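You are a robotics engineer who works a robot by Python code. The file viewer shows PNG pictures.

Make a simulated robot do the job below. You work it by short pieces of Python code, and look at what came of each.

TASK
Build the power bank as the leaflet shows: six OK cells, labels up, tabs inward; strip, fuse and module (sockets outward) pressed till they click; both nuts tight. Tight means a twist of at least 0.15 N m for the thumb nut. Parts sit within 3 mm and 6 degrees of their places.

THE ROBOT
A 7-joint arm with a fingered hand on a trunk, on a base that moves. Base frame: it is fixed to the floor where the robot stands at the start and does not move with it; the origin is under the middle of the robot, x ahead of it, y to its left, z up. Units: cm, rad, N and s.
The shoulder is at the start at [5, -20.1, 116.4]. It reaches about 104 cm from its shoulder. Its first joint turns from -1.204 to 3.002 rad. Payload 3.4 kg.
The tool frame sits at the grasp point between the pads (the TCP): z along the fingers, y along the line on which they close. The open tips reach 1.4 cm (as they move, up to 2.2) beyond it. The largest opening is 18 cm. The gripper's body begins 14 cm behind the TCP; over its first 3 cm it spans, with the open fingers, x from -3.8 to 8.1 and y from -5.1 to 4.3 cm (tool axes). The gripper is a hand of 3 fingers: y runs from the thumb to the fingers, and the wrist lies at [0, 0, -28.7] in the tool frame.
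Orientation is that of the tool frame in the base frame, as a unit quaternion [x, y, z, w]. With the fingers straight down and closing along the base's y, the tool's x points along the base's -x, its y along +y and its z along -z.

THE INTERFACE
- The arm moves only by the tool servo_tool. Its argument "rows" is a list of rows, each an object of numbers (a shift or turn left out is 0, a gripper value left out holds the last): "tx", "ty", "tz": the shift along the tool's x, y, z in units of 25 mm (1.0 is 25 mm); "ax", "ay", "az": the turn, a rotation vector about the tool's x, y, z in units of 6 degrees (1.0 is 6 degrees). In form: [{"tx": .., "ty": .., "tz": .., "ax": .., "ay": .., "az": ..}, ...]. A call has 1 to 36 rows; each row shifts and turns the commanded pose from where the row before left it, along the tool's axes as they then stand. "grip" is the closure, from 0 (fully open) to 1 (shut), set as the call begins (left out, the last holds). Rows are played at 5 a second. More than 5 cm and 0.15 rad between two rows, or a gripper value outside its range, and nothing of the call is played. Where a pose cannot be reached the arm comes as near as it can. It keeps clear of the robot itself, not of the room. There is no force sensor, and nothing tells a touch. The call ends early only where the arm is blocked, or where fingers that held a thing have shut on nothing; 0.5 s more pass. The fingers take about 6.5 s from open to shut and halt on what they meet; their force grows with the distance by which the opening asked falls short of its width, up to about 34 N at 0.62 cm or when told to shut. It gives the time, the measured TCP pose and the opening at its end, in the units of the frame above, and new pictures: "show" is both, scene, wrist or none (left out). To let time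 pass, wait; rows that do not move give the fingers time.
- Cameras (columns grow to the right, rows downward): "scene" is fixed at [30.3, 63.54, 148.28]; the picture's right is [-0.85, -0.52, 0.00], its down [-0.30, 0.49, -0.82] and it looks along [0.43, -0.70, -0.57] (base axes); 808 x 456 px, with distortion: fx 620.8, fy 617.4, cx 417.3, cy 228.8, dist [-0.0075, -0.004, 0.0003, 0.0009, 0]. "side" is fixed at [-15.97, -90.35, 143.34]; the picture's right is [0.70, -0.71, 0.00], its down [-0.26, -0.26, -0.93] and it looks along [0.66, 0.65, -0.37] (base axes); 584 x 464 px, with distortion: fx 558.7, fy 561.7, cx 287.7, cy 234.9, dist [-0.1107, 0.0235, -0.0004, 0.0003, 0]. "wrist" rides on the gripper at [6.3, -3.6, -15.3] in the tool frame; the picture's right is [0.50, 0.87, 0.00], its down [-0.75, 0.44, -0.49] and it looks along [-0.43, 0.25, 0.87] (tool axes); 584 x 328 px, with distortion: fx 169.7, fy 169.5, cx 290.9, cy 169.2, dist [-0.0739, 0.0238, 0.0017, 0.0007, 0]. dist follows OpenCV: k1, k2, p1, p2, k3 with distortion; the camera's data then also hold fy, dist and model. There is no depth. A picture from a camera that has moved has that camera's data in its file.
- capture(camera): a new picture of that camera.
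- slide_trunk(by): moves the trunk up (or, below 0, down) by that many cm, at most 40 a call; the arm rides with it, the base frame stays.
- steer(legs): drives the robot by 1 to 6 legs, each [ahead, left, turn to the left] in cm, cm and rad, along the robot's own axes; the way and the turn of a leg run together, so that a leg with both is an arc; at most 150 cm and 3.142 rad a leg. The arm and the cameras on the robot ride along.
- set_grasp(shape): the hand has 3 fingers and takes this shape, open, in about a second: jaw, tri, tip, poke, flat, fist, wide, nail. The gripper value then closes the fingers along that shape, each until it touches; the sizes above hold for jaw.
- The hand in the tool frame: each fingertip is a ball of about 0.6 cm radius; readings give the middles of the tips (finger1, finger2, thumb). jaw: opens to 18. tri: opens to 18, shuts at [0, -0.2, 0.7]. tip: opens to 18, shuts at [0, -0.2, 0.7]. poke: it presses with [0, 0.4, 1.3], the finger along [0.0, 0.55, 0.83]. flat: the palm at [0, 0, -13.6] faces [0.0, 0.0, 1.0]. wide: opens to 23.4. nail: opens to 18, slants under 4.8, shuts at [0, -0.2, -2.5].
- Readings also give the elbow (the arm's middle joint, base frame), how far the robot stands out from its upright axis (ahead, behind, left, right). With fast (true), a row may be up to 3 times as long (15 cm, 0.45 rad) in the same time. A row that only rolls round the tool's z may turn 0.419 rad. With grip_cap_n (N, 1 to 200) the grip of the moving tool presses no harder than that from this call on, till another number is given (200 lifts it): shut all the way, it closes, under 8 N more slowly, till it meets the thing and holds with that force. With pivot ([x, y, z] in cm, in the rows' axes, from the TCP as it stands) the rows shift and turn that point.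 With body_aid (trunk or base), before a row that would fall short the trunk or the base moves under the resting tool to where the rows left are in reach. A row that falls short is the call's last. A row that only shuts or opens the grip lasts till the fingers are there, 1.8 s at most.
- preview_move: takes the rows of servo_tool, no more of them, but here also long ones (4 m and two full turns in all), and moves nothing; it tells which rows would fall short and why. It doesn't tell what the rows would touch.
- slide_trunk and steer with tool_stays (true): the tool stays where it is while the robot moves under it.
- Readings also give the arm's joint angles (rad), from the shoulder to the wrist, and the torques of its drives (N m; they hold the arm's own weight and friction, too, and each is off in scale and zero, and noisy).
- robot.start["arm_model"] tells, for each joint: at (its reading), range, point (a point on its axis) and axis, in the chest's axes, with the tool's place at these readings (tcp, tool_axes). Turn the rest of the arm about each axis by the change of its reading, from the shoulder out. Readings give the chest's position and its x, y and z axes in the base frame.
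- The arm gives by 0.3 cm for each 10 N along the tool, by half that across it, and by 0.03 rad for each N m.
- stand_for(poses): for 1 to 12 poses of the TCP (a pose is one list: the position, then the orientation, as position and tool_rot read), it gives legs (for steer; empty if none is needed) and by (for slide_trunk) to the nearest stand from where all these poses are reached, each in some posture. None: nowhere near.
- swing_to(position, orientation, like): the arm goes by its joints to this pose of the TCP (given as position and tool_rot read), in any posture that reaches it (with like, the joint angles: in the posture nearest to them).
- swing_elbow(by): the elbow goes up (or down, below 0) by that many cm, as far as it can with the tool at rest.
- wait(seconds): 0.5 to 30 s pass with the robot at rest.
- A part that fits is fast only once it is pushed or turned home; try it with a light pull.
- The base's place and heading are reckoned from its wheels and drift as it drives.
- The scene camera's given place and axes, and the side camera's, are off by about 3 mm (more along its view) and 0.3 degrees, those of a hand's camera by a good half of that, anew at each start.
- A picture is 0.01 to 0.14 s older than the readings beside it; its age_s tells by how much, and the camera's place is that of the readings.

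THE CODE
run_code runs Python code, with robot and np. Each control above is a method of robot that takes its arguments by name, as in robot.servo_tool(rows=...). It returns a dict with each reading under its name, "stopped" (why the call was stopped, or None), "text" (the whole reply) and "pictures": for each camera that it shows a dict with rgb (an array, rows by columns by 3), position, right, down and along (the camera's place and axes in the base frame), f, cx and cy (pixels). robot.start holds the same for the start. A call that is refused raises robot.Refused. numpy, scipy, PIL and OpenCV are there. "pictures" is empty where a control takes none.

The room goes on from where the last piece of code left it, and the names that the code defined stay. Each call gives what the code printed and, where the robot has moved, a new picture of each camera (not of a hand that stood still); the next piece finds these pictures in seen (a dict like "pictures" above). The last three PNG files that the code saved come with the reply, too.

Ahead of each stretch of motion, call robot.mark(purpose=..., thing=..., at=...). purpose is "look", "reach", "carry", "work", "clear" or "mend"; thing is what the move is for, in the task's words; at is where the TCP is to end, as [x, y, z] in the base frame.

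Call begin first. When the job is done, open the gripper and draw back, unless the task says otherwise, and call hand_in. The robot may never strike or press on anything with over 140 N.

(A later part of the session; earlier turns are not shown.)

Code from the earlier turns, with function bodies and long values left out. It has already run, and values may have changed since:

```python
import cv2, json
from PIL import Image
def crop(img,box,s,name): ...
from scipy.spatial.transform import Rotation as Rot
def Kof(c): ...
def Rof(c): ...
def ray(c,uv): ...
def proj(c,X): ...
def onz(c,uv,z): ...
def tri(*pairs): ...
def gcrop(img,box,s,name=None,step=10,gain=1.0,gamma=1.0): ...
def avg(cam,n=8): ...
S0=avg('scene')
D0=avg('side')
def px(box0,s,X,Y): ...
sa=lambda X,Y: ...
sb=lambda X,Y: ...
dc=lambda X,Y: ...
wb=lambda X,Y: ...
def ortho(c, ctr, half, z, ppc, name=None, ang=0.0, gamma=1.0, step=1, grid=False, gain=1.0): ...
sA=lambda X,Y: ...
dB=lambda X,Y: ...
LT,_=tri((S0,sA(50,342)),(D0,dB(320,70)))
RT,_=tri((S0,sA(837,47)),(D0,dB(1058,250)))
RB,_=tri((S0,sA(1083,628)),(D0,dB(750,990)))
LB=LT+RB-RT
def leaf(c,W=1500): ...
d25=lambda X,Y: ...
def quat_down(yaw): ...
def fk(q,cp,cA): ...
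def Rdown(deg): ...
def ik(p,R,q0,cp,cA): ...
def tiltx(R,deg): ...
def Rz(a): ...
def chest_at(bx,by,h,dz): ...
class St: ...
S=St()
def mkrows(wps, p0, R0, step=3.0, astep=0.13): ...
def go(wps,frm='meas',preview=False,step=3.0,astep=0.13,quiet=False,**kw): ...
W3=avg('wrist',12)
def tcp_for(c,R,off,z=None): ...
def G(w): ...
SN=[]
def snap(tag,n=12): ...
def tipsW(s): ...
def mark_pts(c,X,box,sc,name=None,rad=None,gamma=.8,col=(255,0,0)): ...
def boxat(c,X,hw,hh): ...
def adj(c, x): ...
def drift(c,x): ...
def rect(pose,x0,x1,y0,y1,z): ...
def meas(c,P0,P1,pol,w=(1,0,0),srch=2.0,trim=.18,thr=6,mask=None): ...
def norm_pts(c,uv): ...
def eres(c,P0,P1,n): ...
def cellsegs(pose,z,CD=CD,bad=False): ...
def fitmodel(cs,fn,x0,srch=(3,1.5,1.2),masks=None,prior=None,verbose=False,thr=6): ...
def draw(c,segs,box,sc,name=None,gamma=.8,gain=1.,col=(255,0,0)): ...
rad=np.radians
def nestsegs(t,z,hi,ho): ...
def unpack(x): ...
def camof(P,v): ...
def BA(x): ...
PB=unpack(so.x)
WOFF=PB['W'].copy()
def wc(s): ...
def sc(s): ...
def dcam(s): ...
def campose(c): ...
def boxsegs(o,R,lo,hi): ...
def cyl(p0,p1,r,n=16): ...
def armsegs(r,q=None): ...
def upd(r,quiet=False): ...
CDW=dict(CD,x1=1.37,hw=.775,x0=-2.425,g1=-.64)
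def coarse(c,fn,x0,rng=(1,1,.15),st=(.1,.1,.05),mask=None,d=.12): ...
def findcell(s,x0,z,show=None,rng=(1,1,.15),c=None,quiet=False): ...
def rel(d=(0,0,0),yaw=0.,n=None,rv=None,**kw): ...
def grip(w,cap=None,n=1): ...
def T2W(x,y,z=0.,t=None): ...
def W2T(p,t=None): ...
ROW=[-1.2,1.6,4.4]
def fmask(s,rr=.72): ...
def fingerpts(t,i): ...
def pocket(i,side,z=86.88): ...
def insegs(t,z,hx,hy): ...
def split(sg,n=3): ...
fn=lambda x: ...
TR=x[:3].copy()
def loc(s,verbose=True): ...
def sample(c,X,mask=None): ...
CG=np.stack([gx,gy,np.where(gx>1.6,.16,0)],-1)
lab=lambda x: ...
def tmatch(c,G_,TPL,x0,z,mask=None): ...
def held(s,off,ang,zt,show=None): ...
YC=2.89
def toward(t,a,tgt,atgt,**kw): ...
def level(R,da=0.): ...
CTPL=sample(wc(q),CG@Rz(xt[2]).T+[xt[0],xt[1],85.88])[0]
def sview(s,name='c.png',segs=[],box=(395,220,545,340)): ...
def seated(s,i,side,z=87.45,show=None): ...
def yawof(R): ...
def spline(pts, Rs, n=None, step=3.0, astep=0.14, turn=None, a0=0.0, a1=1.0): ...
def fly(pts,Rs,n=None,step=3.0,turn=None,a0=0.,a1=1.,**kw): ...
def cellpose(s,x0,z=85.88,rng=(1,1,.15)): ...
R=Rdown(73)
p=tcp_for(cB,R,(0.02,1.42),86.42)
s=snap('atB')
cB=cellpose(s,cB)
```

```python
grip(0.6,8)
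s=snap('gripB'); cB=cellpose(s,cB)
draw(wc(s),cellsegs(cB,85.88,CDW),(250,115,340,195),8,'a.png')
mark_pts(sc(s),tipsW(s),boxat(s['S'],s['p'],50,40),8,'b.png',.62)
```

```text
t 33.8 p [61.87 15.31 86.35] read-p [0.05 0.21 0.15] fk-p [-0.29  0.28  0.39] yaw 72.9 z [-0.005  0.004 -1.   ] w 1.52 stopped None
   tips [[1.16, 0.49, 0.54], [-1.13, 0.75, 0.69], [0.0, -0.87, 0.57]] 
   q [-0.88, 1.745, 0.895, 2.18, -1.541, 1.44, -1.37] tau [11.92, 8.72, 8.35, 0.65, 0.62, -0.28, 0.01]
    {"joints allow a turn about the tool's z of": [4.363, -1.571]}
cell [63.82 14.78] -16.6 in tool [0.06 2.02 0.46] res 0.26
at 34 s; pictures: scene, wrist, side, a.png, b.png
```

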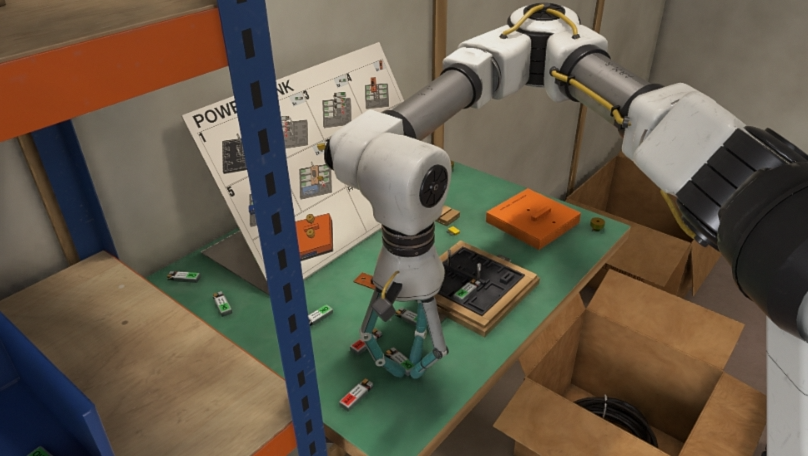

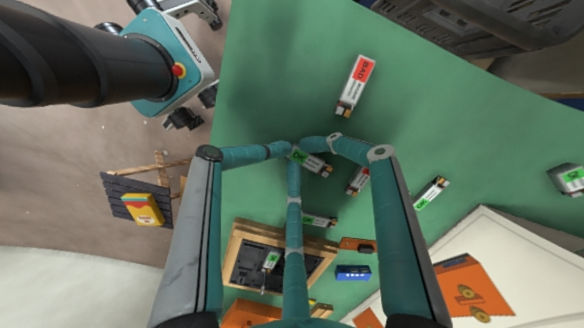

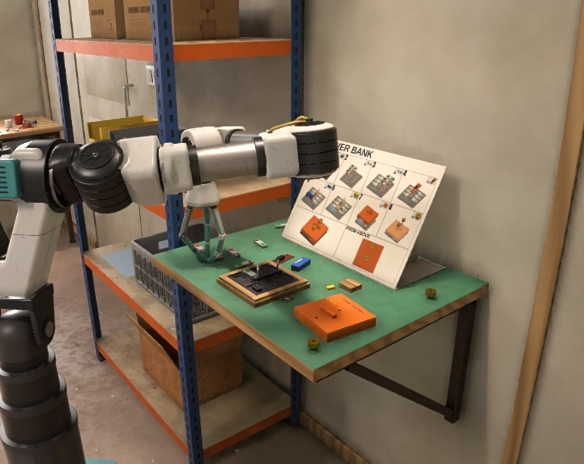

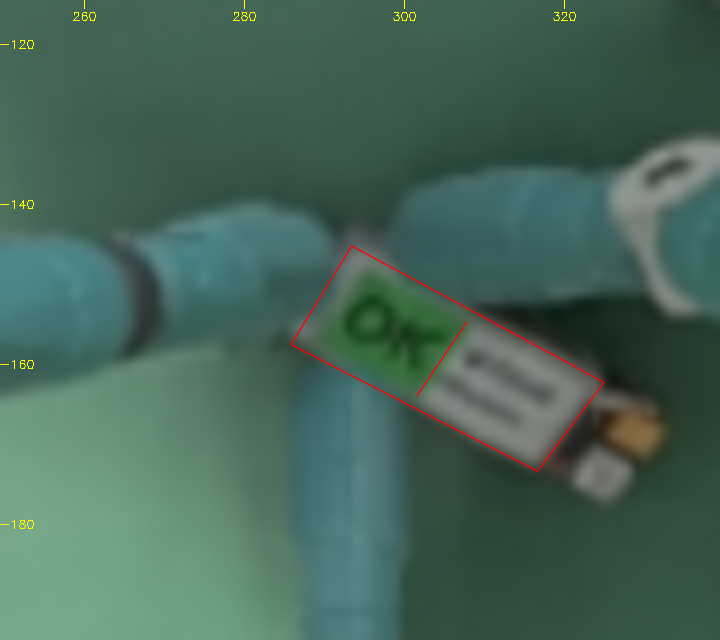

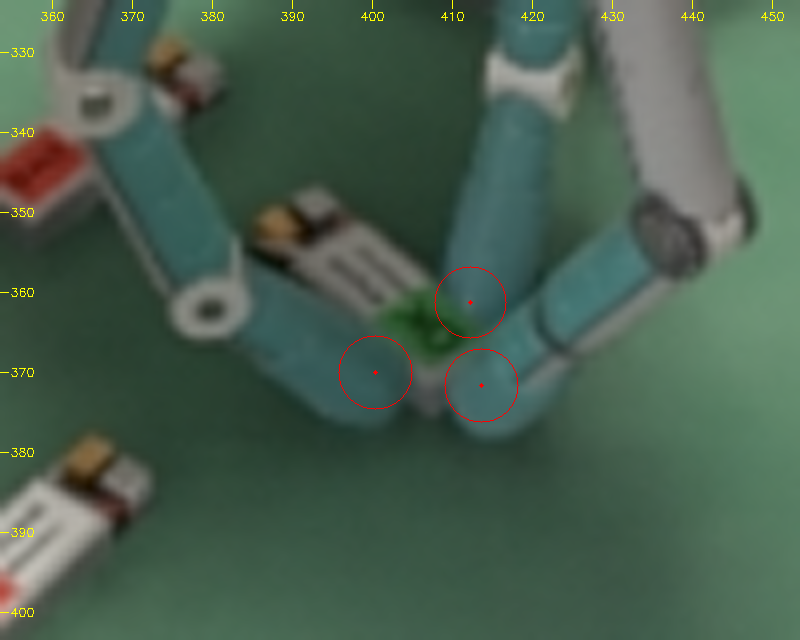

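```python
R=Rdown(np.degrees(TR[2])); p=tcp_for(T2W(ROW[1],YC+.25),R,(.06,2.02),88.95)
robot.mark(purpose='carry',thing='second OK cell',at=[float(v) for v in tcp_for(T2W(ROW[1],YC),R,(.06,2.02),88.2)])
fly([S.p+[0,0,4.5],p+[0,0,2.2],p],R,a0=.15,a1=.95)
s=loc(snap('hoverL2',16)); t,a=held(s,(.06,2.02),90,.5,'a.png')
def cellbox(t,a):
    return boxsegs(T2W(*t),Rz(TR[2]+rad(a)),[-2.4,-.75,-.8],[2.48,.75,0])
sview(s,segs=cellbox(t,a))
```

```text
t 36.8 p [65.4   0.44 88.97] read-p [ 0.04  0.24 -0.05] fk-p [-0.46  0.39  0.24] yaw 353.4 z [ 0.    -0.003 -1.   ] w 1.27 stopped None
   tips [[1.21, 0.78, 0.7], [-1.13, 0.75, 0.69], [0.04, -0.88, 0.7]] 
   q [-0.674, 1.211, 1.018, 2.159, -1.679, 1.887, -0.442] tau [4.83, 12.45, 8.41, 2.01, 0.56, -0.15, -0.01]
    {"joints allow a turn about the tool's z of": [3.491, -2.443]}
   rows 13 err [-0.01 -0.08  0.02] [-0.15 -0.02  0.15]
nest off [ 0.077 -0.129 -0.001  0.063] tcp in tray [ 1.44  5.2  88.9 ]
  in tool [-0.06  2.19  0.5 ] in tray [ 1.39  3.01 88.41] 85.0 res 0.73
at 37 s; pictures: scene, wrist, side, a.png, c.png
```

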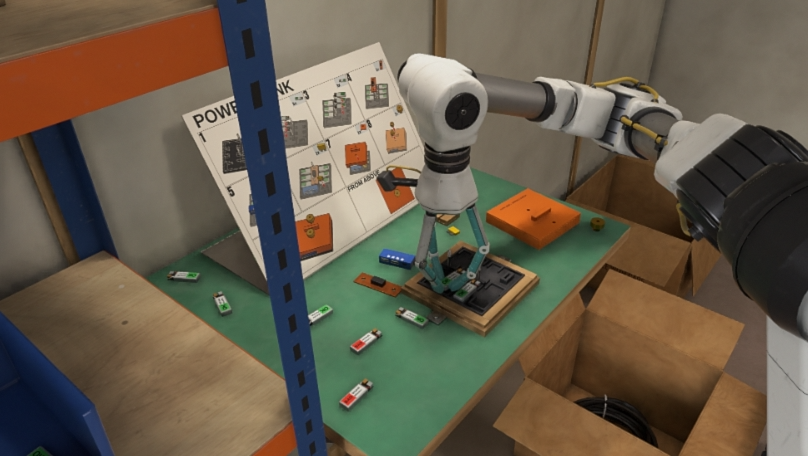

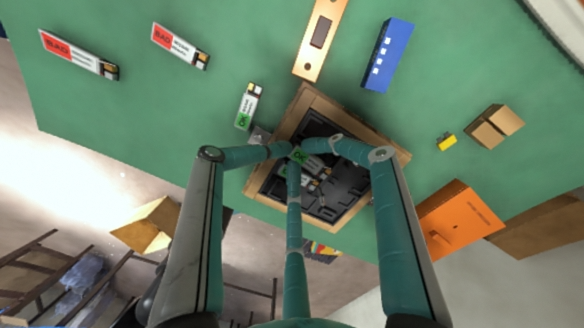

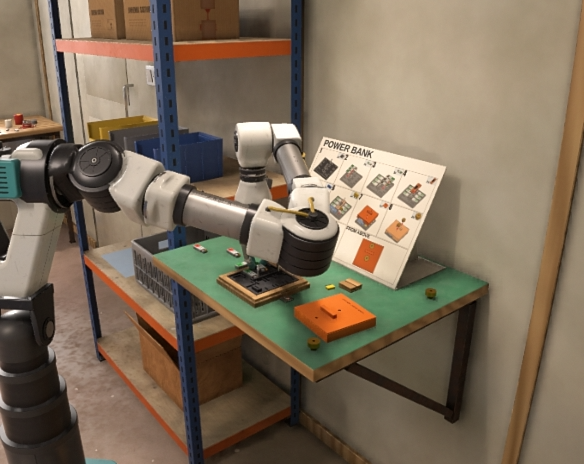

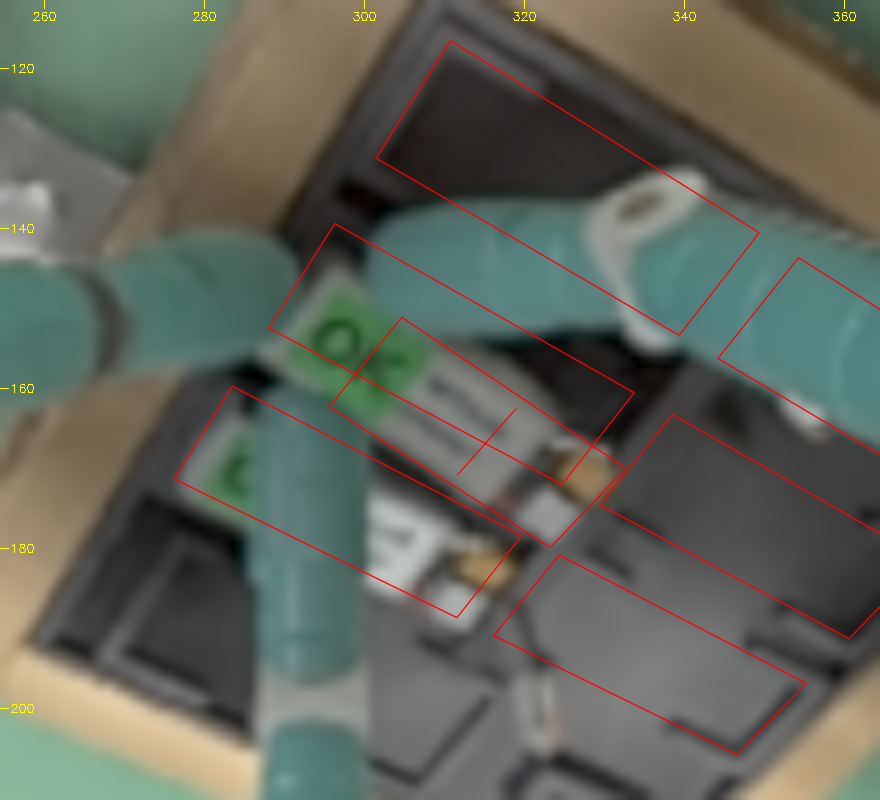

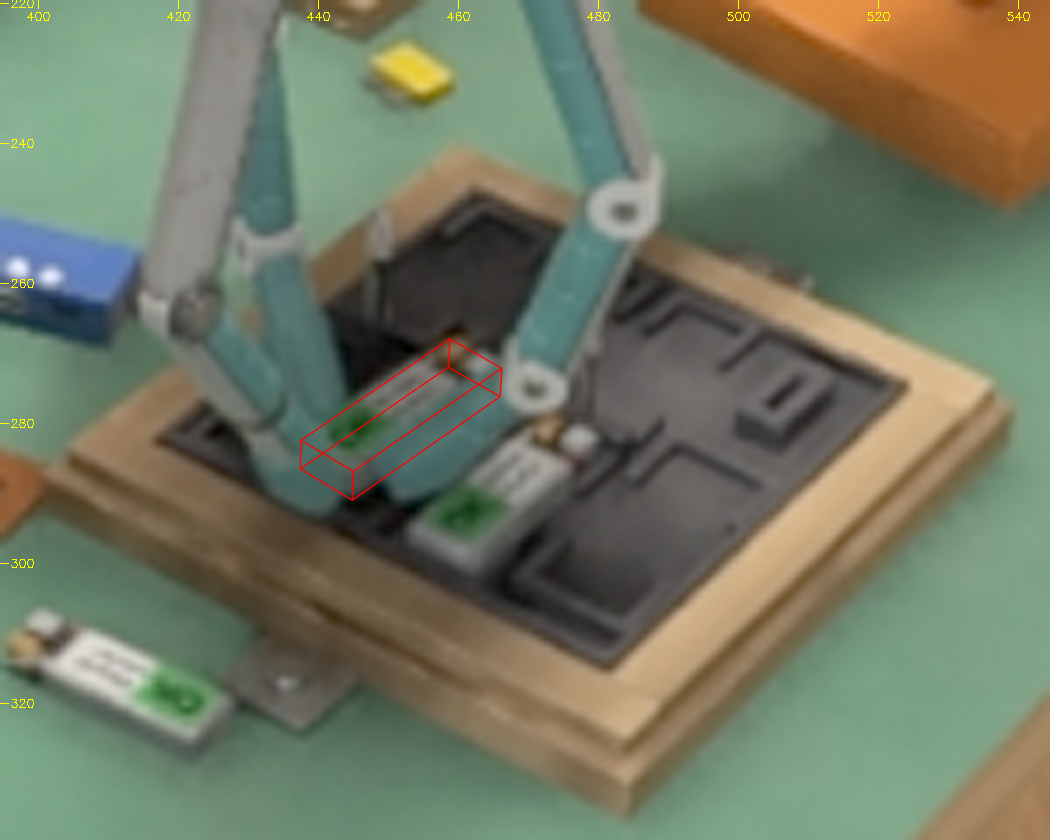

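```python
def poseR(x): return Rz(x[3])@Rot.from_euler('yx',[x[4],x[5]]).as_matrix()
def tmatch6(cs,masks,G_,TPL,x0,pri=(1,1,1,.3,.3,.03),wts=None):
    x0=np.array(x0,float); pre=[]
    for c,mk in zip(cs,masks):
        _,m=sample(c,G_@poseR(x0).T+x0[:3],mk); u=G_[...,0][m]; v=G_[...,1][m]
        kn=np.linspace(u.min(),u.max(),5); B=np.stack([np.maximum(0,1-np.abs(u-k)/(kn[1]-kn[0])) for k in kn],1)
        A=[np.c_[B*TPL[m][:,[j]],np.ones(len(u)),(u>1.6)*(v>0)*TPL[m][:,j],(u>1.6)*(v<0)*TPL[m][:,j]] for j in range(3)]; pre.append((c,m,A,[np.linalg.pinv(a) for a in A]))
    def f(x):
        o=[]
        for c,m,A,Pi in pre:
            I=sample(c,G_@poseR(x).T+x[:3])[0][m]; o+=[(I[:,j]-A[j]@(Pi[j]@I[:,j]))/I.std() for j in range(3)]
        return np.concatenate(o)
    x=x0.copy(); Pm=np.diag(2/np.array(pri))
    for it in range(15):
        r=f(x); J=np.stack([(f(x+e)-f(x-e))/(2*e.sum()) for e in np.diag([.03,.03,.03,.015,.015,.03])],1); w=1/np.sqrt(1+(r/.3)**2)
        x=x-np.linalg.lstsq(np.r_[J*w[:,None],Pm],np.r_[r*w,Pm@(x-x0)],rcond=None)[0]
    return x,f(x).std()
def smask(s,c,rr=.8):
    m=np.zeros(c['rgb'].shape[:2],np.uint8)
    for i,t in enumerate(np.array(s['r']['fingertips'])):
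        for j,X in enumerate(s['p']+fingerpts(t,i)@s['R'].T):
            u=proj(c,X); cv2.circle(m,(int(round(u[0])),int(round(u[1]))),int((rr+min(j,8)*.035)*c['f']/((X-c['position'])@c['along'])+.8),1,-1)
    return m
SOFF=np.zeros(3)
def sc(s):
    c=drift(adj(s['S'] if 'S' in s else s,PB['S']),PB['dr']); c['position']=c['position']+SOFF; return c
qq=[k for k in SN if k['tag']=='gripB'][0]
x,e=tmatch(sc(qq),CG,CTPL,[*T2W(-1.21,2.88)[:2],TR[2]-np.pi/2],87.45); print('seated cell by scene',W2T([*x[:2],0]).round(2),np.degrees(x[2]-TR[2]),e)
print('nest by scene',fitmodel(sc(qq),lambda x:split(insegs(x,86.9,x[3],x[4])),[*TR,6.0,6.0]).round(3),TR)
for k,z in (('B',85.88),('C',85.88)):
    print(k,tmatch(sc(S0),CG,CTPL,PB['cells'][k],z)[0].round(2))
for q_ in SN:
    if 'W0' in q_: print(q_['tag'],tmatch(wc(q_),CG,CTPL,findcell(q_,PB['cells']['C'],85.88,quiet=True,rng=(.4,.4,.1)),85.88,fmask(q_))[0].round(2),wc(q_)['position'].round(1))
t,a=held(s,(.06,2.02),-90,.5,'a.png')
def held6(s,t,a):
    x,e=tmatch6([wc(s),sc(s)],[fmask(s),smask(s,sc(s))],CG,CTPL,[*T2W(*t),TR[2]+rad(a),0,0])
    print('  two views: tray',W2T(x[:3]).round(2),'yaw',round((np.degrees(x[3]-TR[2])+180)%360-180,1),'pitch,roll',np.degrees(x[4:]).round(1),'in tool',(s['R'].T@(x[:3]-s['p'])).round(2),round(e,2)); return x
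held6(s,t,a); held6(s,(-1.21,2.88,87.45),-90)
```

```text
seated cell by scene [-1.24  2.76  0.  ] -94.25242879196419 0.4782853379606663
nest by scene [63.181 -4.502 -0.118  6.036  6.122] [63.26728479 -4.42145373 -0.1184384 ]
B [63.09 14.85 -0.29]
C [ 6.709e+01  6.600e+00 -1.000e-02]
hoverL1 [ 6.721e+01  6.590e+00 -3.000e-02] [ 65.   -6.5 105.1]
preL1 [ 6.721e+01  6.580e+00 -5.000e-02] [ 64.6  -7.5 103.7]
inL1 [ 6.724e+01  6.540e+00 -6.000e-02] [ 64.9  -7.4 103.2]
afterL1 [ 6.721e+01  6.580e+00 -6.000e-02] [ 64.9  -7.1 106.1]
hoverL2 [ 6.717e+01  6.580e+00 -6.000e-02] [ 71.7   3.6 104.1]
  in tool [-0.04  2.11  0.5 ] in tray [ 1.41  3.1  88.41] -95.7 res 0.3
  two views: tray [ 1.43  3.1  88.45] yaw -96.6 pitch,roll [ 2.9 -0.3] in tool [-0.02  2.11  0.46] 0.29
  two views: tray [-1.23  2.84 87.5 ] yaw -91.2 pitch,roll [ 5.9 -0.7] in tool [-2.68  2.35  1.41] 0.32
at 37 s; pictures: a.png
```

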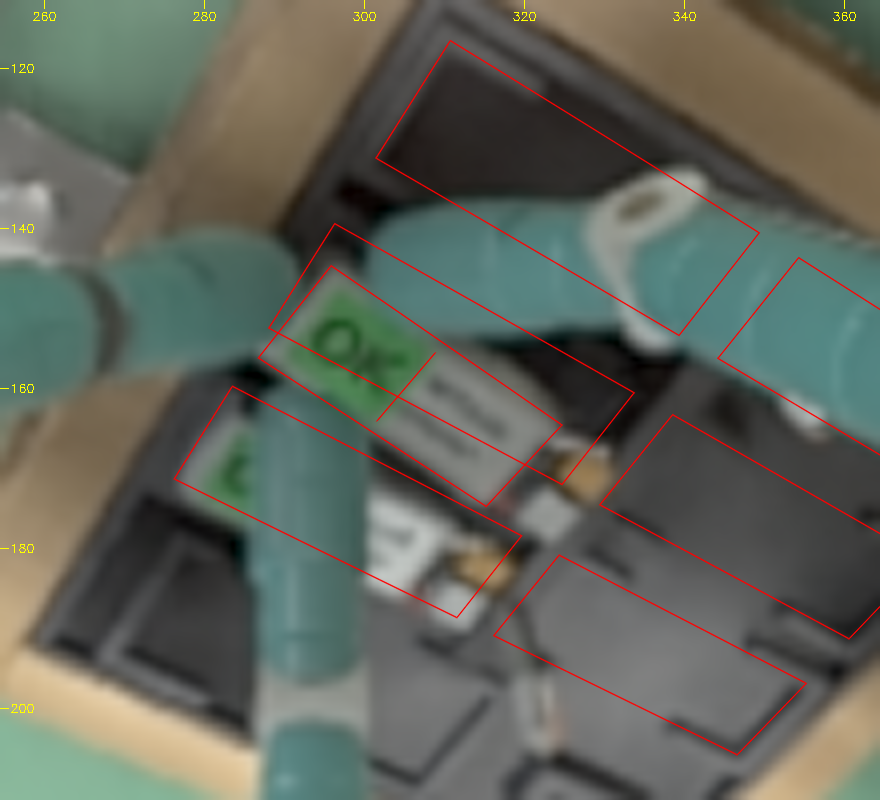

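```python
SOFF=np.array([.1,0,0])
for q_ in SN:
    if 'W0' in q_:
        print(q_['tag']); held6(q_,(*W2T([67.2,6.58,0])[:2],85.88),np.degrees(-.04-TR[2]))
qa=[k for k in SN if k['tag']=='afterL1'][0]
x,e=tmatch6([wc(s),wc(qa)],[fmask(s),fmask(qa)],CG,CTPL,[*T2W(-1.21,2.88,87.45),TR[2]-np.pi/2,0,0]); print(W2T(x[:3]).round(2),np.degrees(x[3:]-[TR[2],0,0]).round(1))
x,e=tmatch6([wc(s),wc(qa),sc(qq)],[fmask(s),fmask(qa),None],CG,CTPL,[*T2W(-1.21,2.88,87.45),TR[2]-np.pi/2,0,0]); print(W2T(x[:3]).round(2),np.degrees(x[3:]-[TR[2],0,0]).round(1))
a1=draw(sc(qq),cellbox((-1.21,2.88,87.45),-90),(440,270,495,310),14,gamma=.6); a2=draw(sc(qq),[],(440,270,495,310),14,gamma=.6)
b1=draw(dcam(qq),[],(225,255,280,295),14,gamma=.6); b2=draw(dcam(s),[],(225,255,280,295),14,gamma=.6)
Image.fromarray(np.vstack([np.hstack([a1,a2]),np.hstack([b1,b2])])).save('a.png')
```

```text
hoverL1
  two views: tray [ 2.61 11.4  85.87] yaw 5.4 pitch,roll [1.5 0.9] in tool [-7.37 -4.2   3.91] 0.28
preL1
  two views: tray [ 2.62 11.4  85.87] yaw 5.0 pitch,roll [1.8 0.2] in tool [-8.33 -4.25  2.6 ] 0.29
inL1
  two views: tray [ 2.64 11.38 85.84] yaw 4.8 pitch,roll [2.1 0.3] in tool [-8.18 -4.21  2.15] 0.29
afterL1
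  two views: tray [ 2.62 11.4  85.86] yaw 4.8 pitch,roll [2.1 0.8] in tool [-7.87 -4.22  4.99] 0.29
hoverL2
  two views: tray [ 2.59 11.39 85.88] yaw 4.3 pitch,roll [2.9 2.1] in tool [ 1.16 -6.19  3.01] 0.26
[-1.22  2.89 87.39] [-90.5   0.8   1.3]
[-1.19  2.86 87.51] [-91.3   4.2  -1.2]
at 37 s; pictures: a.png
```

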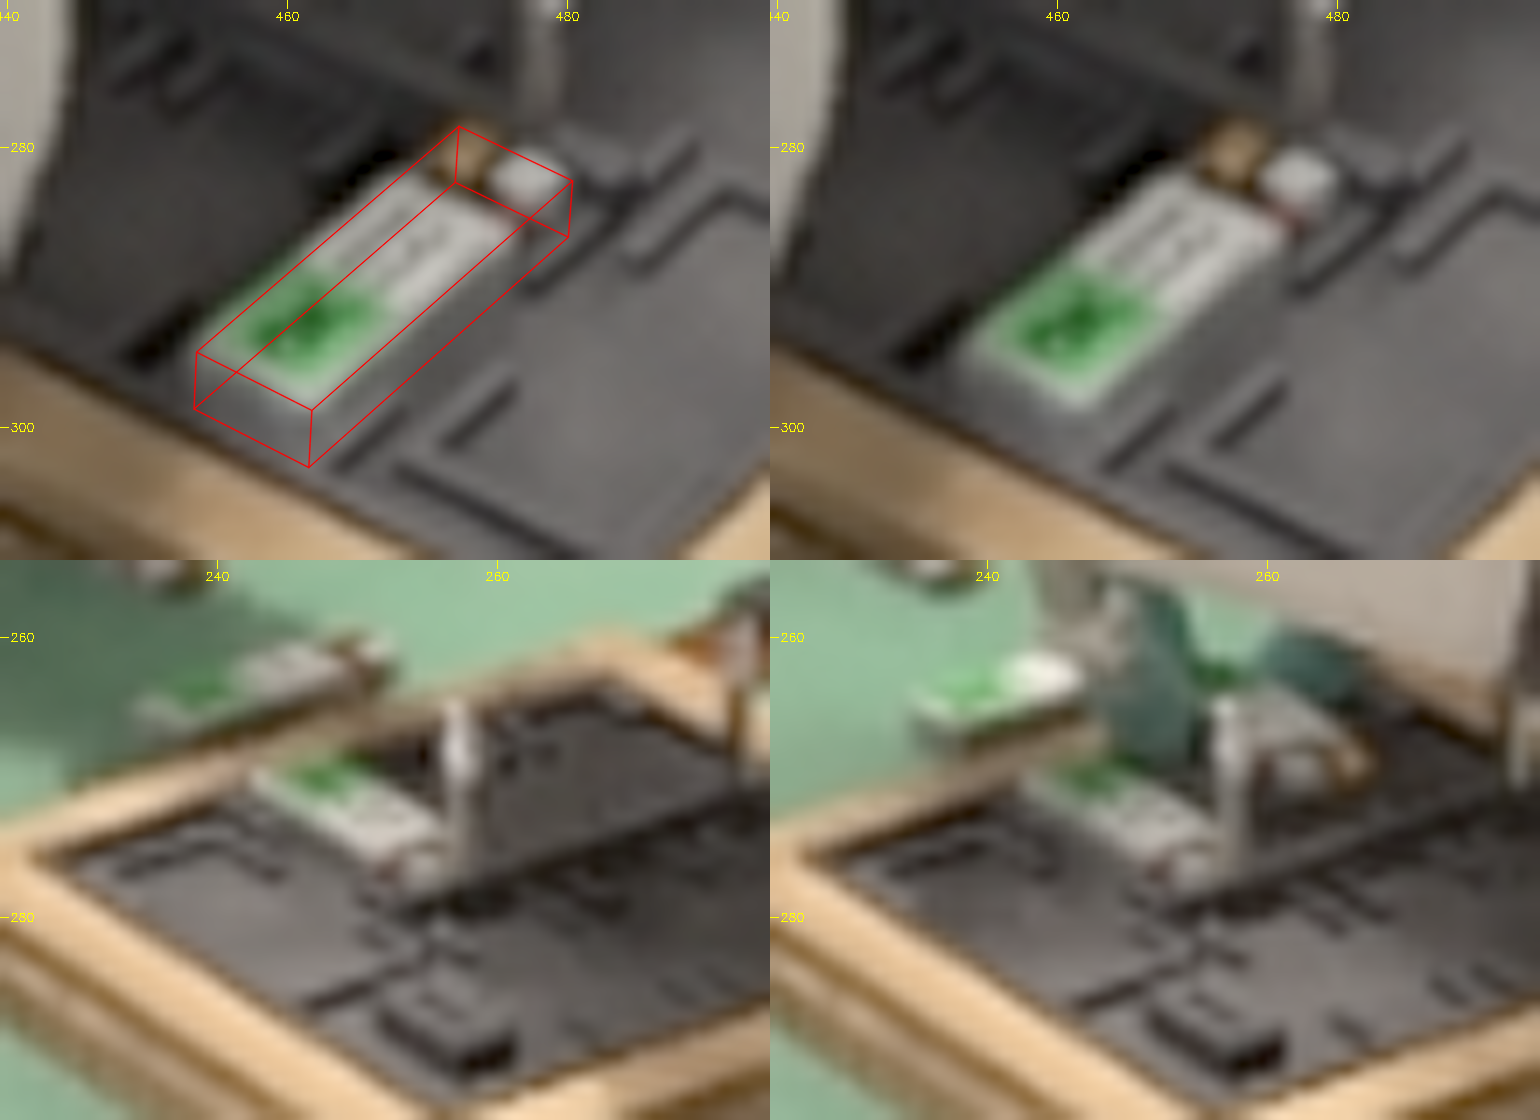

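```python
CG[...,2]=np.where(CG[...,0]>1.6,.1,0)
def aligned(s,t,a,tgt,atgt):
    # pose (in the frame of the present reading) that brings the held point t (tray frame) to tgt
    da=(atgt-a+180)%360-180; o=T2W(*t)-s['p']; Rr=Rz(rad(da))
    d=T2W(*tgt)-Rr@o-s['p']; print('move',d.round(2),round(da,1))
    return S.p+d,Rr@S.R
p,R=aligned(s,t,a+.4,(ROW[1],YC,87.92),-90)
go([(p,R,.3)])
s=loc(snap('preL2',16)); t,a=held(s,(-.04,2.1),-95,.48,'a.png'); held6(s,t,a)
sview(s,segs=cellbox(t,a))
```

```text
move [-0.03 -0.21 -0.49] 5.3
t 37.6 p [65.49  0.34 88.47] read-p [ 0.01  0.08 -0.  ] fk-p [-0.52  0.28  0.29] yaw 358.4 z [-0.001 -0.001 -1.   ] w 1.28 stopped None
   tips [[1.21, 0.78, 0.7], [-1.13, 0.75, 0.69], [0.04, -0.88, 0.7]] 
   q [-0.705, 1.208, 1.03, 2.157, -1.684, 1.869, -0.538] tau [4.57, 11.87, 8.56, 1.29, 0.59, -0.14, -0.02]
    {"joints allow a turn about the tool's z of": [3.491, -2.443]}
   rows 2 err [ 0.13  0.1  -0.01] [ 0.07  0.09 -0.24]
nest off [ 0.192 -0.006  0.002  0.05 ] tcp in tray [ 1.47  4.97 88.42]
  in tool [-0.02  2.1   0.48] in tray [ 1.63  2.88 87.94] -90.6 res 0.3
  two views: tray [ 1.67  2.9  88.06] yaw -91.9 pitch,roll [ 4.3 -0.6] in tool [0.02 2.08 0.36] 0.29
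at 38 s; pictures: scene, wrist, side, a.png, c.png
```

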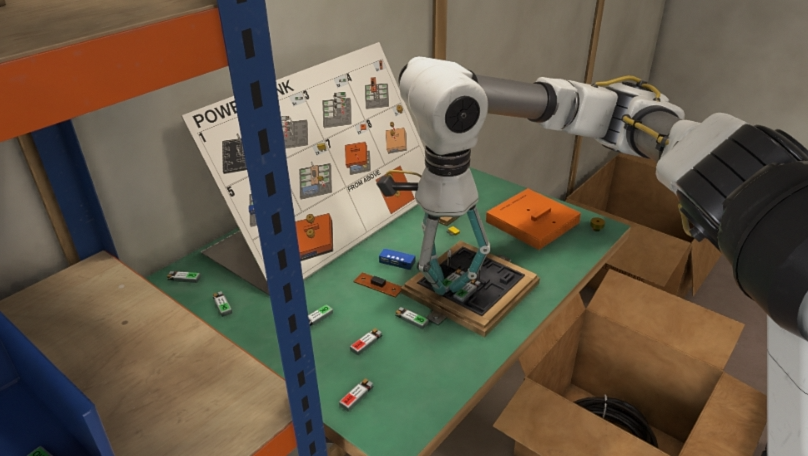

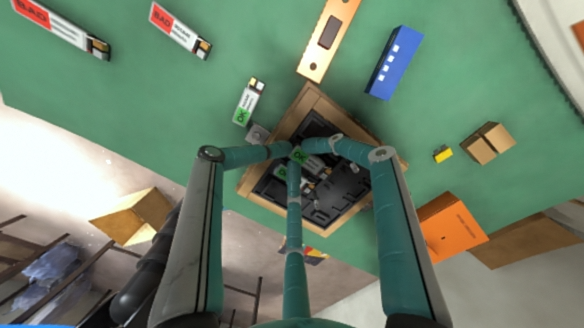

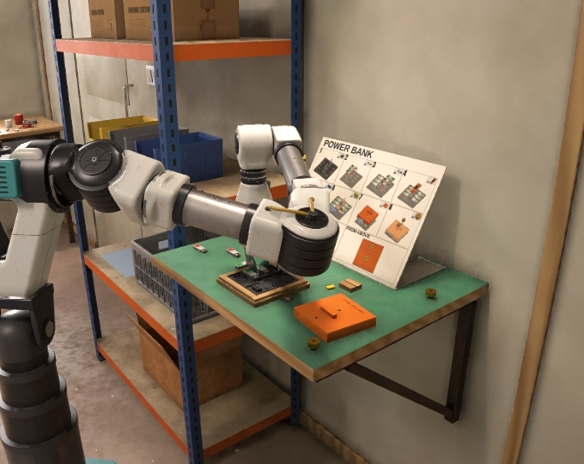

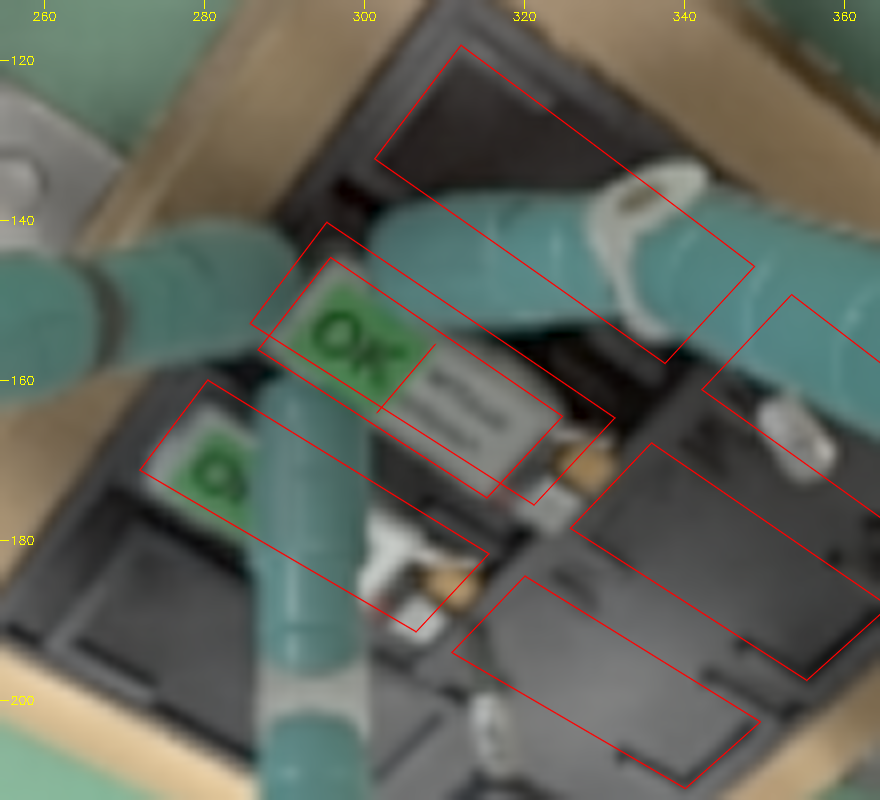

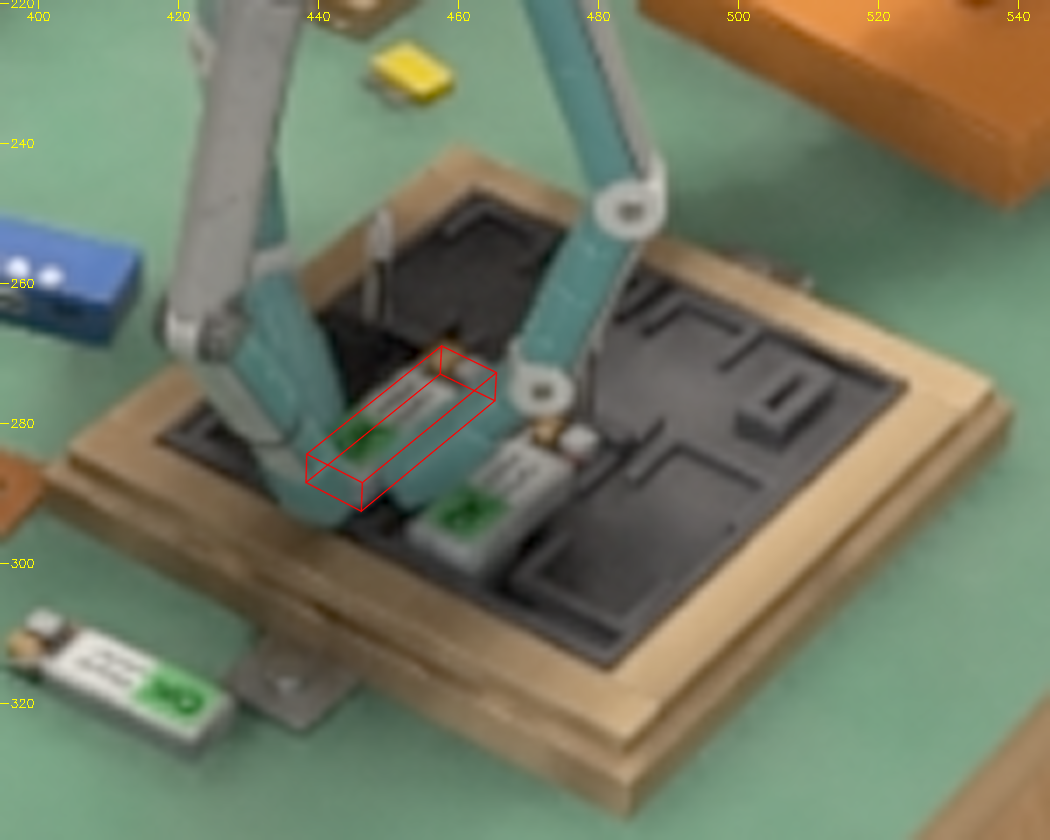

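```python
p,R=aligned(s,t,a,(ROW[1],YC,87.58),-90)
go([(p,R,.2)])
s=loc(snap('inL2',16)); t,a=held(s,(-.04,2.1),-95,.48,'a.png'); held6(s,t,a)
```

```text
move [-0.05  0.02 -0.36] 0.6
t 38.2 p [65.31  0.4  88.41] read-p [0.17 0.04 0.04] fk-p [-0.2   0.27  0.34] yaw 359.0 z [ 0.008  0.002 -1.   ] w 1.41 stopped None
   tips [[1.32, 0.81, 0.78], [-1.19, 0.65, 0.55], [0.07, -0.81, 0.68]] 
   q [-0.705, 1.201, 1.03, 2.161, -1.691, 1.864, -0.552] tau [3.46, 11.14, 6.25, 1.23, 0.17, -0.22, -0.11]
    {"joints allow a turn about the tool's z of": [3.491, -2.443]}
   rows 2 err [-0.13  0.04  0.3 ] [ 0.16 -0.49 -0.  ]
nest off [0.004 0.008 0.001 0.054] tcp in tray [ 1.46  5.02 88.35]
  in tool [-0.01  2.16  0.48] in tray [ 1.67  2.87 87.87] -90.6 res 0.26
  two views: tray [ 1.71  2.91 87.99] yaw -91.7 pitch,roll [ 3.9 -2. ] in tool [0.04 2.13 0.36] 0.26
at 38 s; pictures: scene, wrist, side, a.png
```

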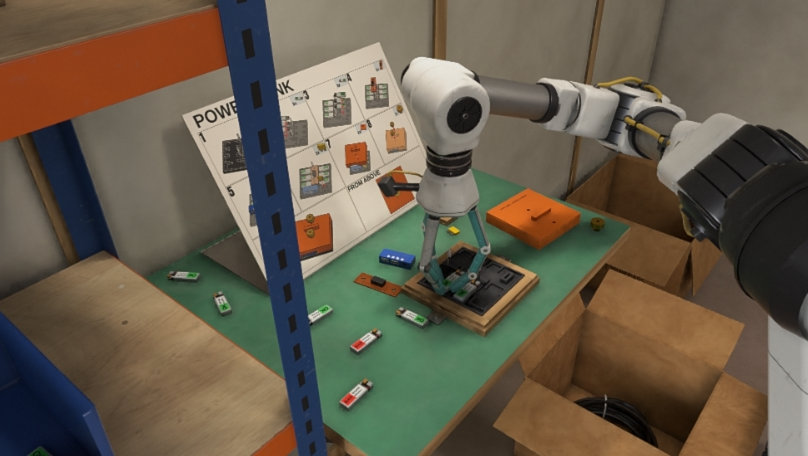

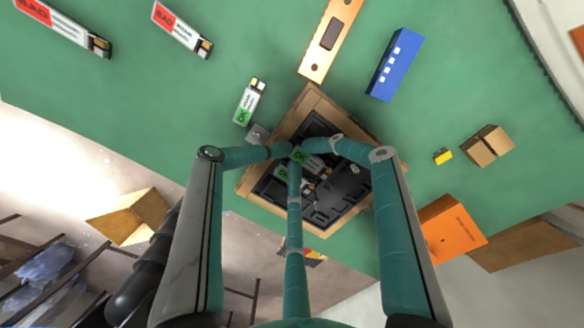

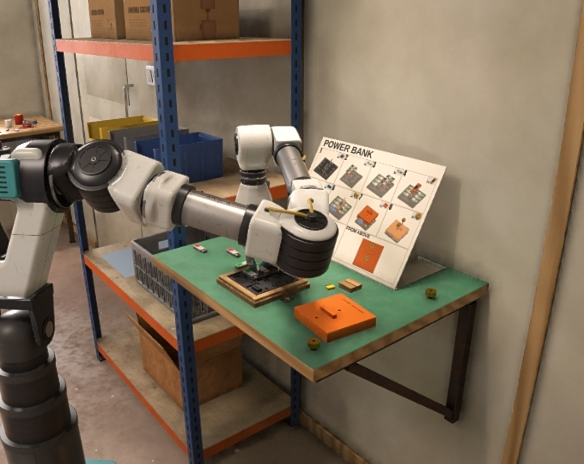

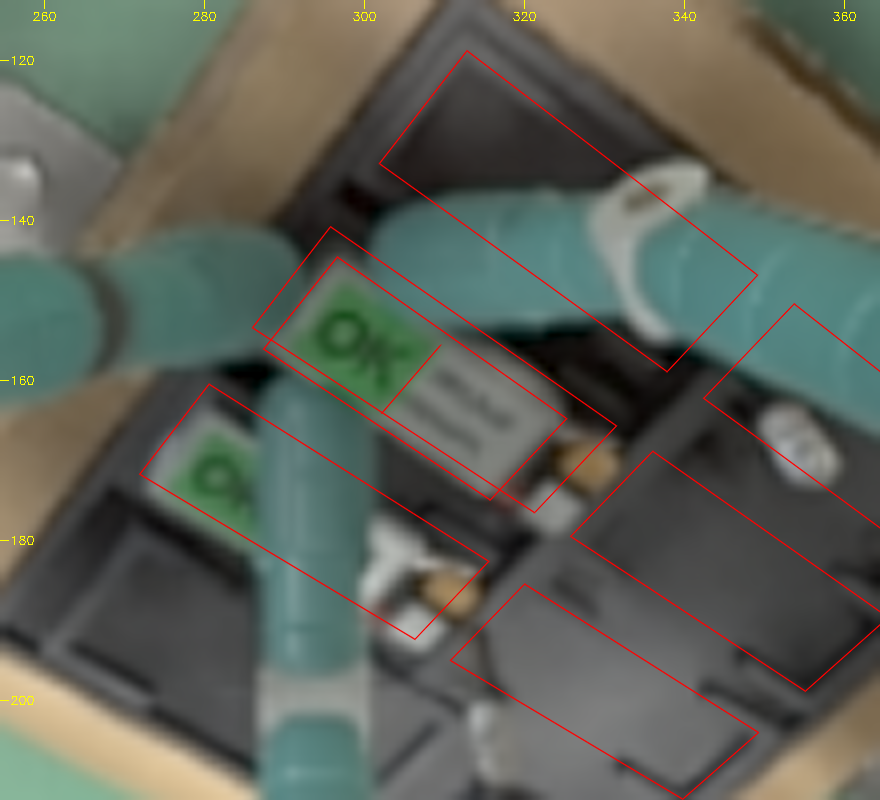

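```python
robot.mark(purpose='clear',thing='second OK cell',at=[float(v) for v in S.p+[0,0,3]])
rel((0,0,.24),quiet=True)
s=loc(snap('inL2b',8)); t,a=held(s,(-.04,2.1),-95,.48)
assert abs(t[0]-ROW[1])<.11 and abs(t[1]-YC)<.11
p=S.p.copy()
go([(p,None),(p,None),(p+[0,0,.05],None),(p+[0,0,.3],None),(p+[0,0,1.2],None),(p+[0,.5,3.0],None)],grip=G(2.1))
s=loc(snap('afterL2',16))
seated(s,0,1,87.4); seated(s,1,1,87.4)
ortho(wc(s),TR,6.5,87.4,60,'a.png',ang=TR[2],gamma=.7,gain=1.3,grid=True)
sview(s)
```

```text
nest off [0.013 0.002 0.    0.064] tcp in tray [ 1.45  5.03 88.35]
  in tool [0.   2.17 0.48] in tray [ 1.68  2.87 87.86] -89.8 res 0.29
t 40.7 p [65.43  0.87 91.19] read-p [-0.04  0.1   0.11] fk-p [-0.47  0.2   0.44] yaw 359.0 z [ 0.004  0.004 -1.   ] w 2.15 stopped None
   tips [[1.37, 0.84, 0.71], [-1.39, 0.81, 0.65], [0.03, -1.6, 0.74]] 
   q [-0.67, 1.241, 1.066, 2.157, -1.634, 1.918, -0.517] tau [5.81, 13.48, 8.5, 1.1, 0.72, -0.08, 0.02]
    {"joints allow a turn about the tool's z of": [3.491, -2.443]}
   rows 6 err [ 0.11 -0.03 -0.22] [ 0.14  0.18 -0.01]
nest off [ 0.162  0.023  0.001 -0.05 ] tcp in tray [ 1.37  5.47 91.24]
pocket 0 1 wrist [-1.31  2.86 87.4 ] 0.6 0.23 scene [-1.21  2.75 87.4 ] 0.4
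pocket 1 1 wrist [ 1.54  2.78 87.4 ] 0.2 0.35 scene [ 1.59  2.67 87.4 ] 2.4
at 41 s; pictures: scene, wrist, side, a.png, c.png
```

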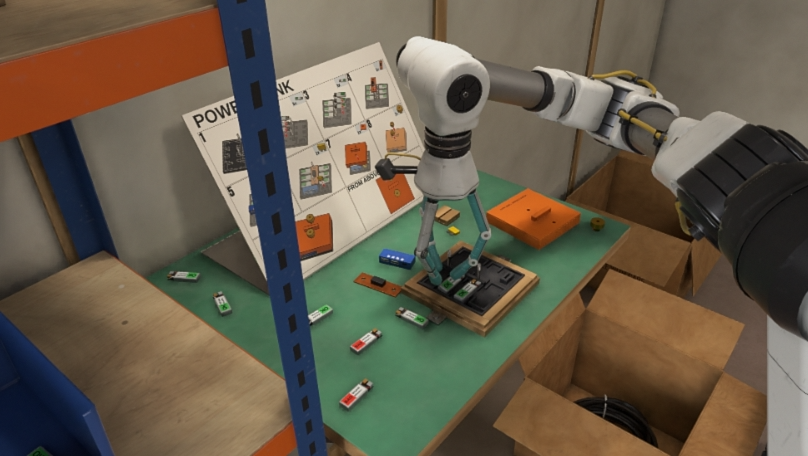

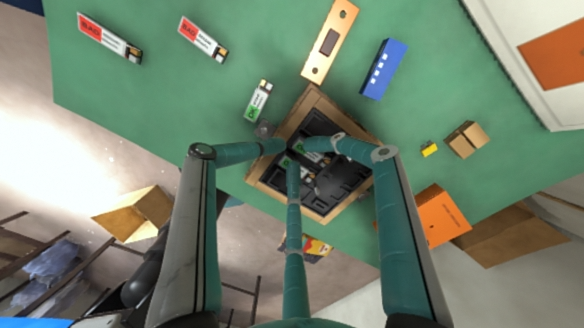

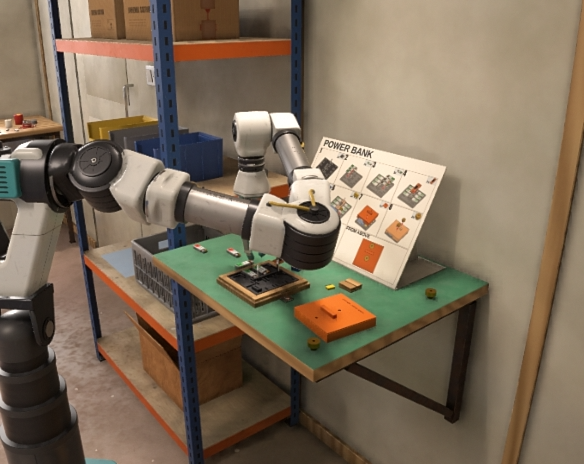

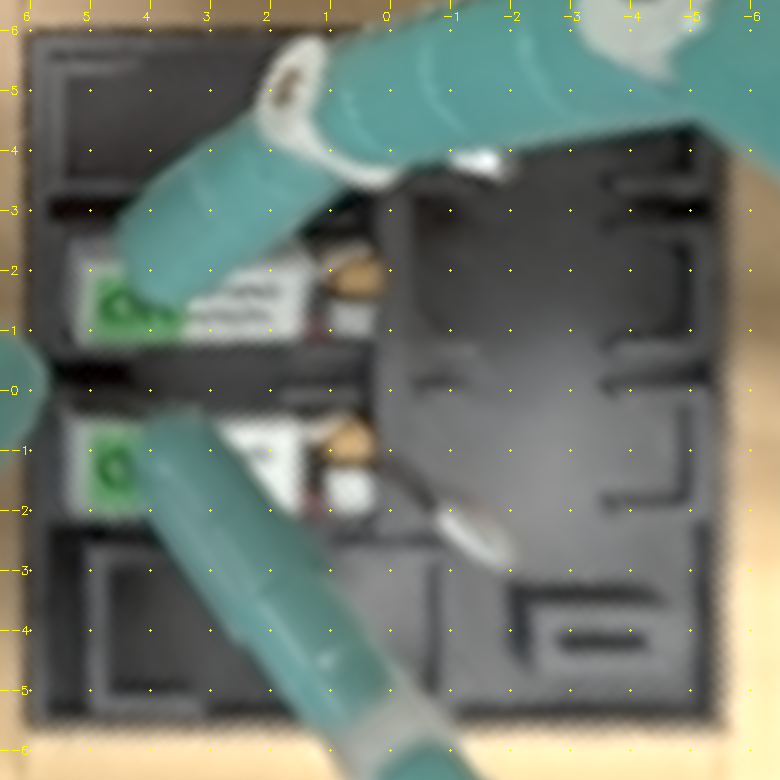

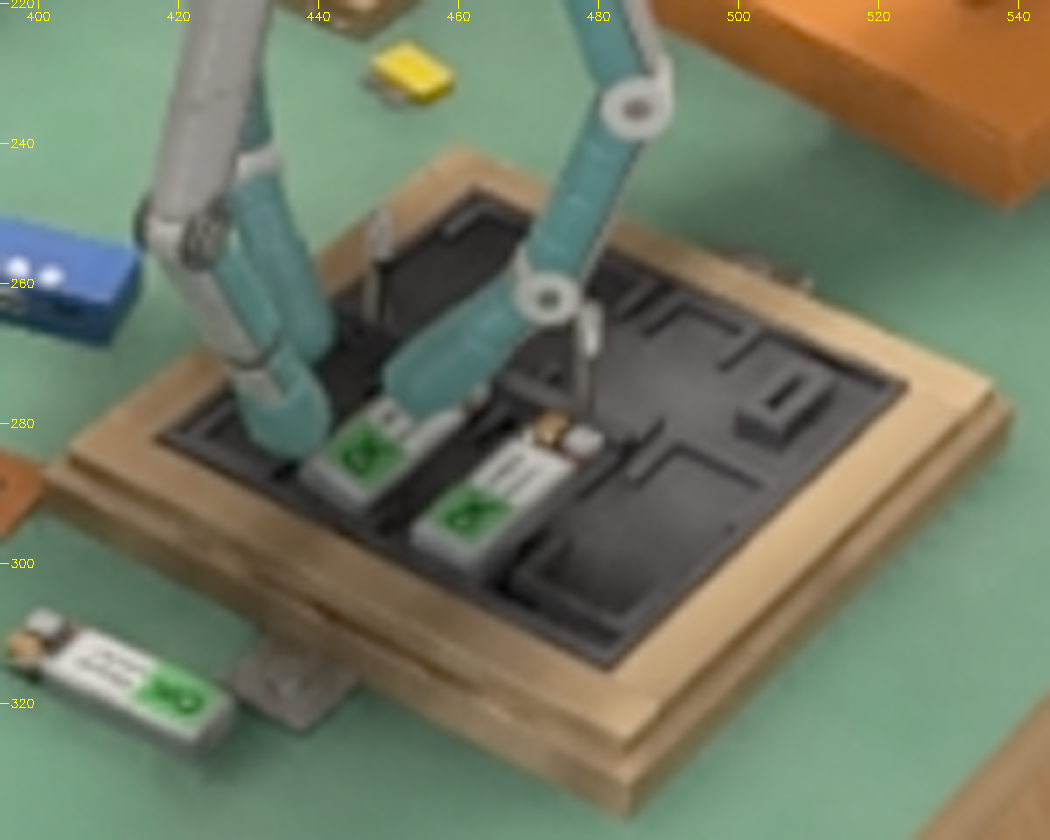

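```python
byt=lambda t:[k for k in SN if k['tag']==t][-1]
def dr(p):
    x=PB['dr']; o=np.array([62,0,0.]); return Rz(x[2])@(np.array(p)-o)+o+[x[0],x[1],0]
LF=[dr(p) for p in (LB,RB,RT,LT)]; print(np.round(LF,2))
lsegs=[(LF[i],LF[(i+1)%4]) for i in range(4)]
RW=Rz(rad(-6.75))
OB={'post':(np.array([62.8,31.6,0]),[0,0,0],[4,4,200]),'shelf':(np.array([62.8,31.6,0]),[0,0,90],[46,60,95]),'rpost':(np.array([62.8,31.6,0]),[42,0,0],[46,4,200]),
'shelf2':(np.array([62.8,31.6,0]),[0,0,135],[46,60,140.5]),'wall':(dr([101.06,-41.9,0]),[0,-50,85.1],[10,90,120])}
osegs=sum([boxsegs(o,RW,np.maximum(lo,[-99,-99,80]),np.minimum(hi,[99,99,141])) for k,(o,lo,hi) in OB.items() if k!='wall'],[])+[(OB['wall'][0]+RW@[0,0,85.1],OB['wall'][0]+RW@[0,65,85.1])]
draw(sc(S0),lsegs+osegs,(0,20,460,340),3,'a.png',gamma=.7)
draw(dcam(D0),lsegs+osegs,(140,20,500,320),3,'b.png')
q=byt('hoverB'); a1=draw(wc(q),lsegs,(384,100,584,328),3); a2=draw(adj(W3,WOFF),lsegs+osegs[12:36]+osegs[-1:],(0,100,300,328),3)
Image.fromarray(np.hstack([a1,a2])).save('c.png')
```

```text
[[ 86.99  13.86  85.68]
 [ 82.02 -27.81  85.71]
 [ 96.74 -29.41 111.79]
 [101.71  12.26 111.75]]
code18:54: RuntimeWarning: invalid value encountered in cast
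  u=proj(c,sg[0]+np.linspace(0,1,8)[:,None]*(sg[1]-sg[0])); U=((u-box[:2]+.5)*sc*16).astype(np.int32)
at 41 s; pictures: a.png, b.png, c.png
```

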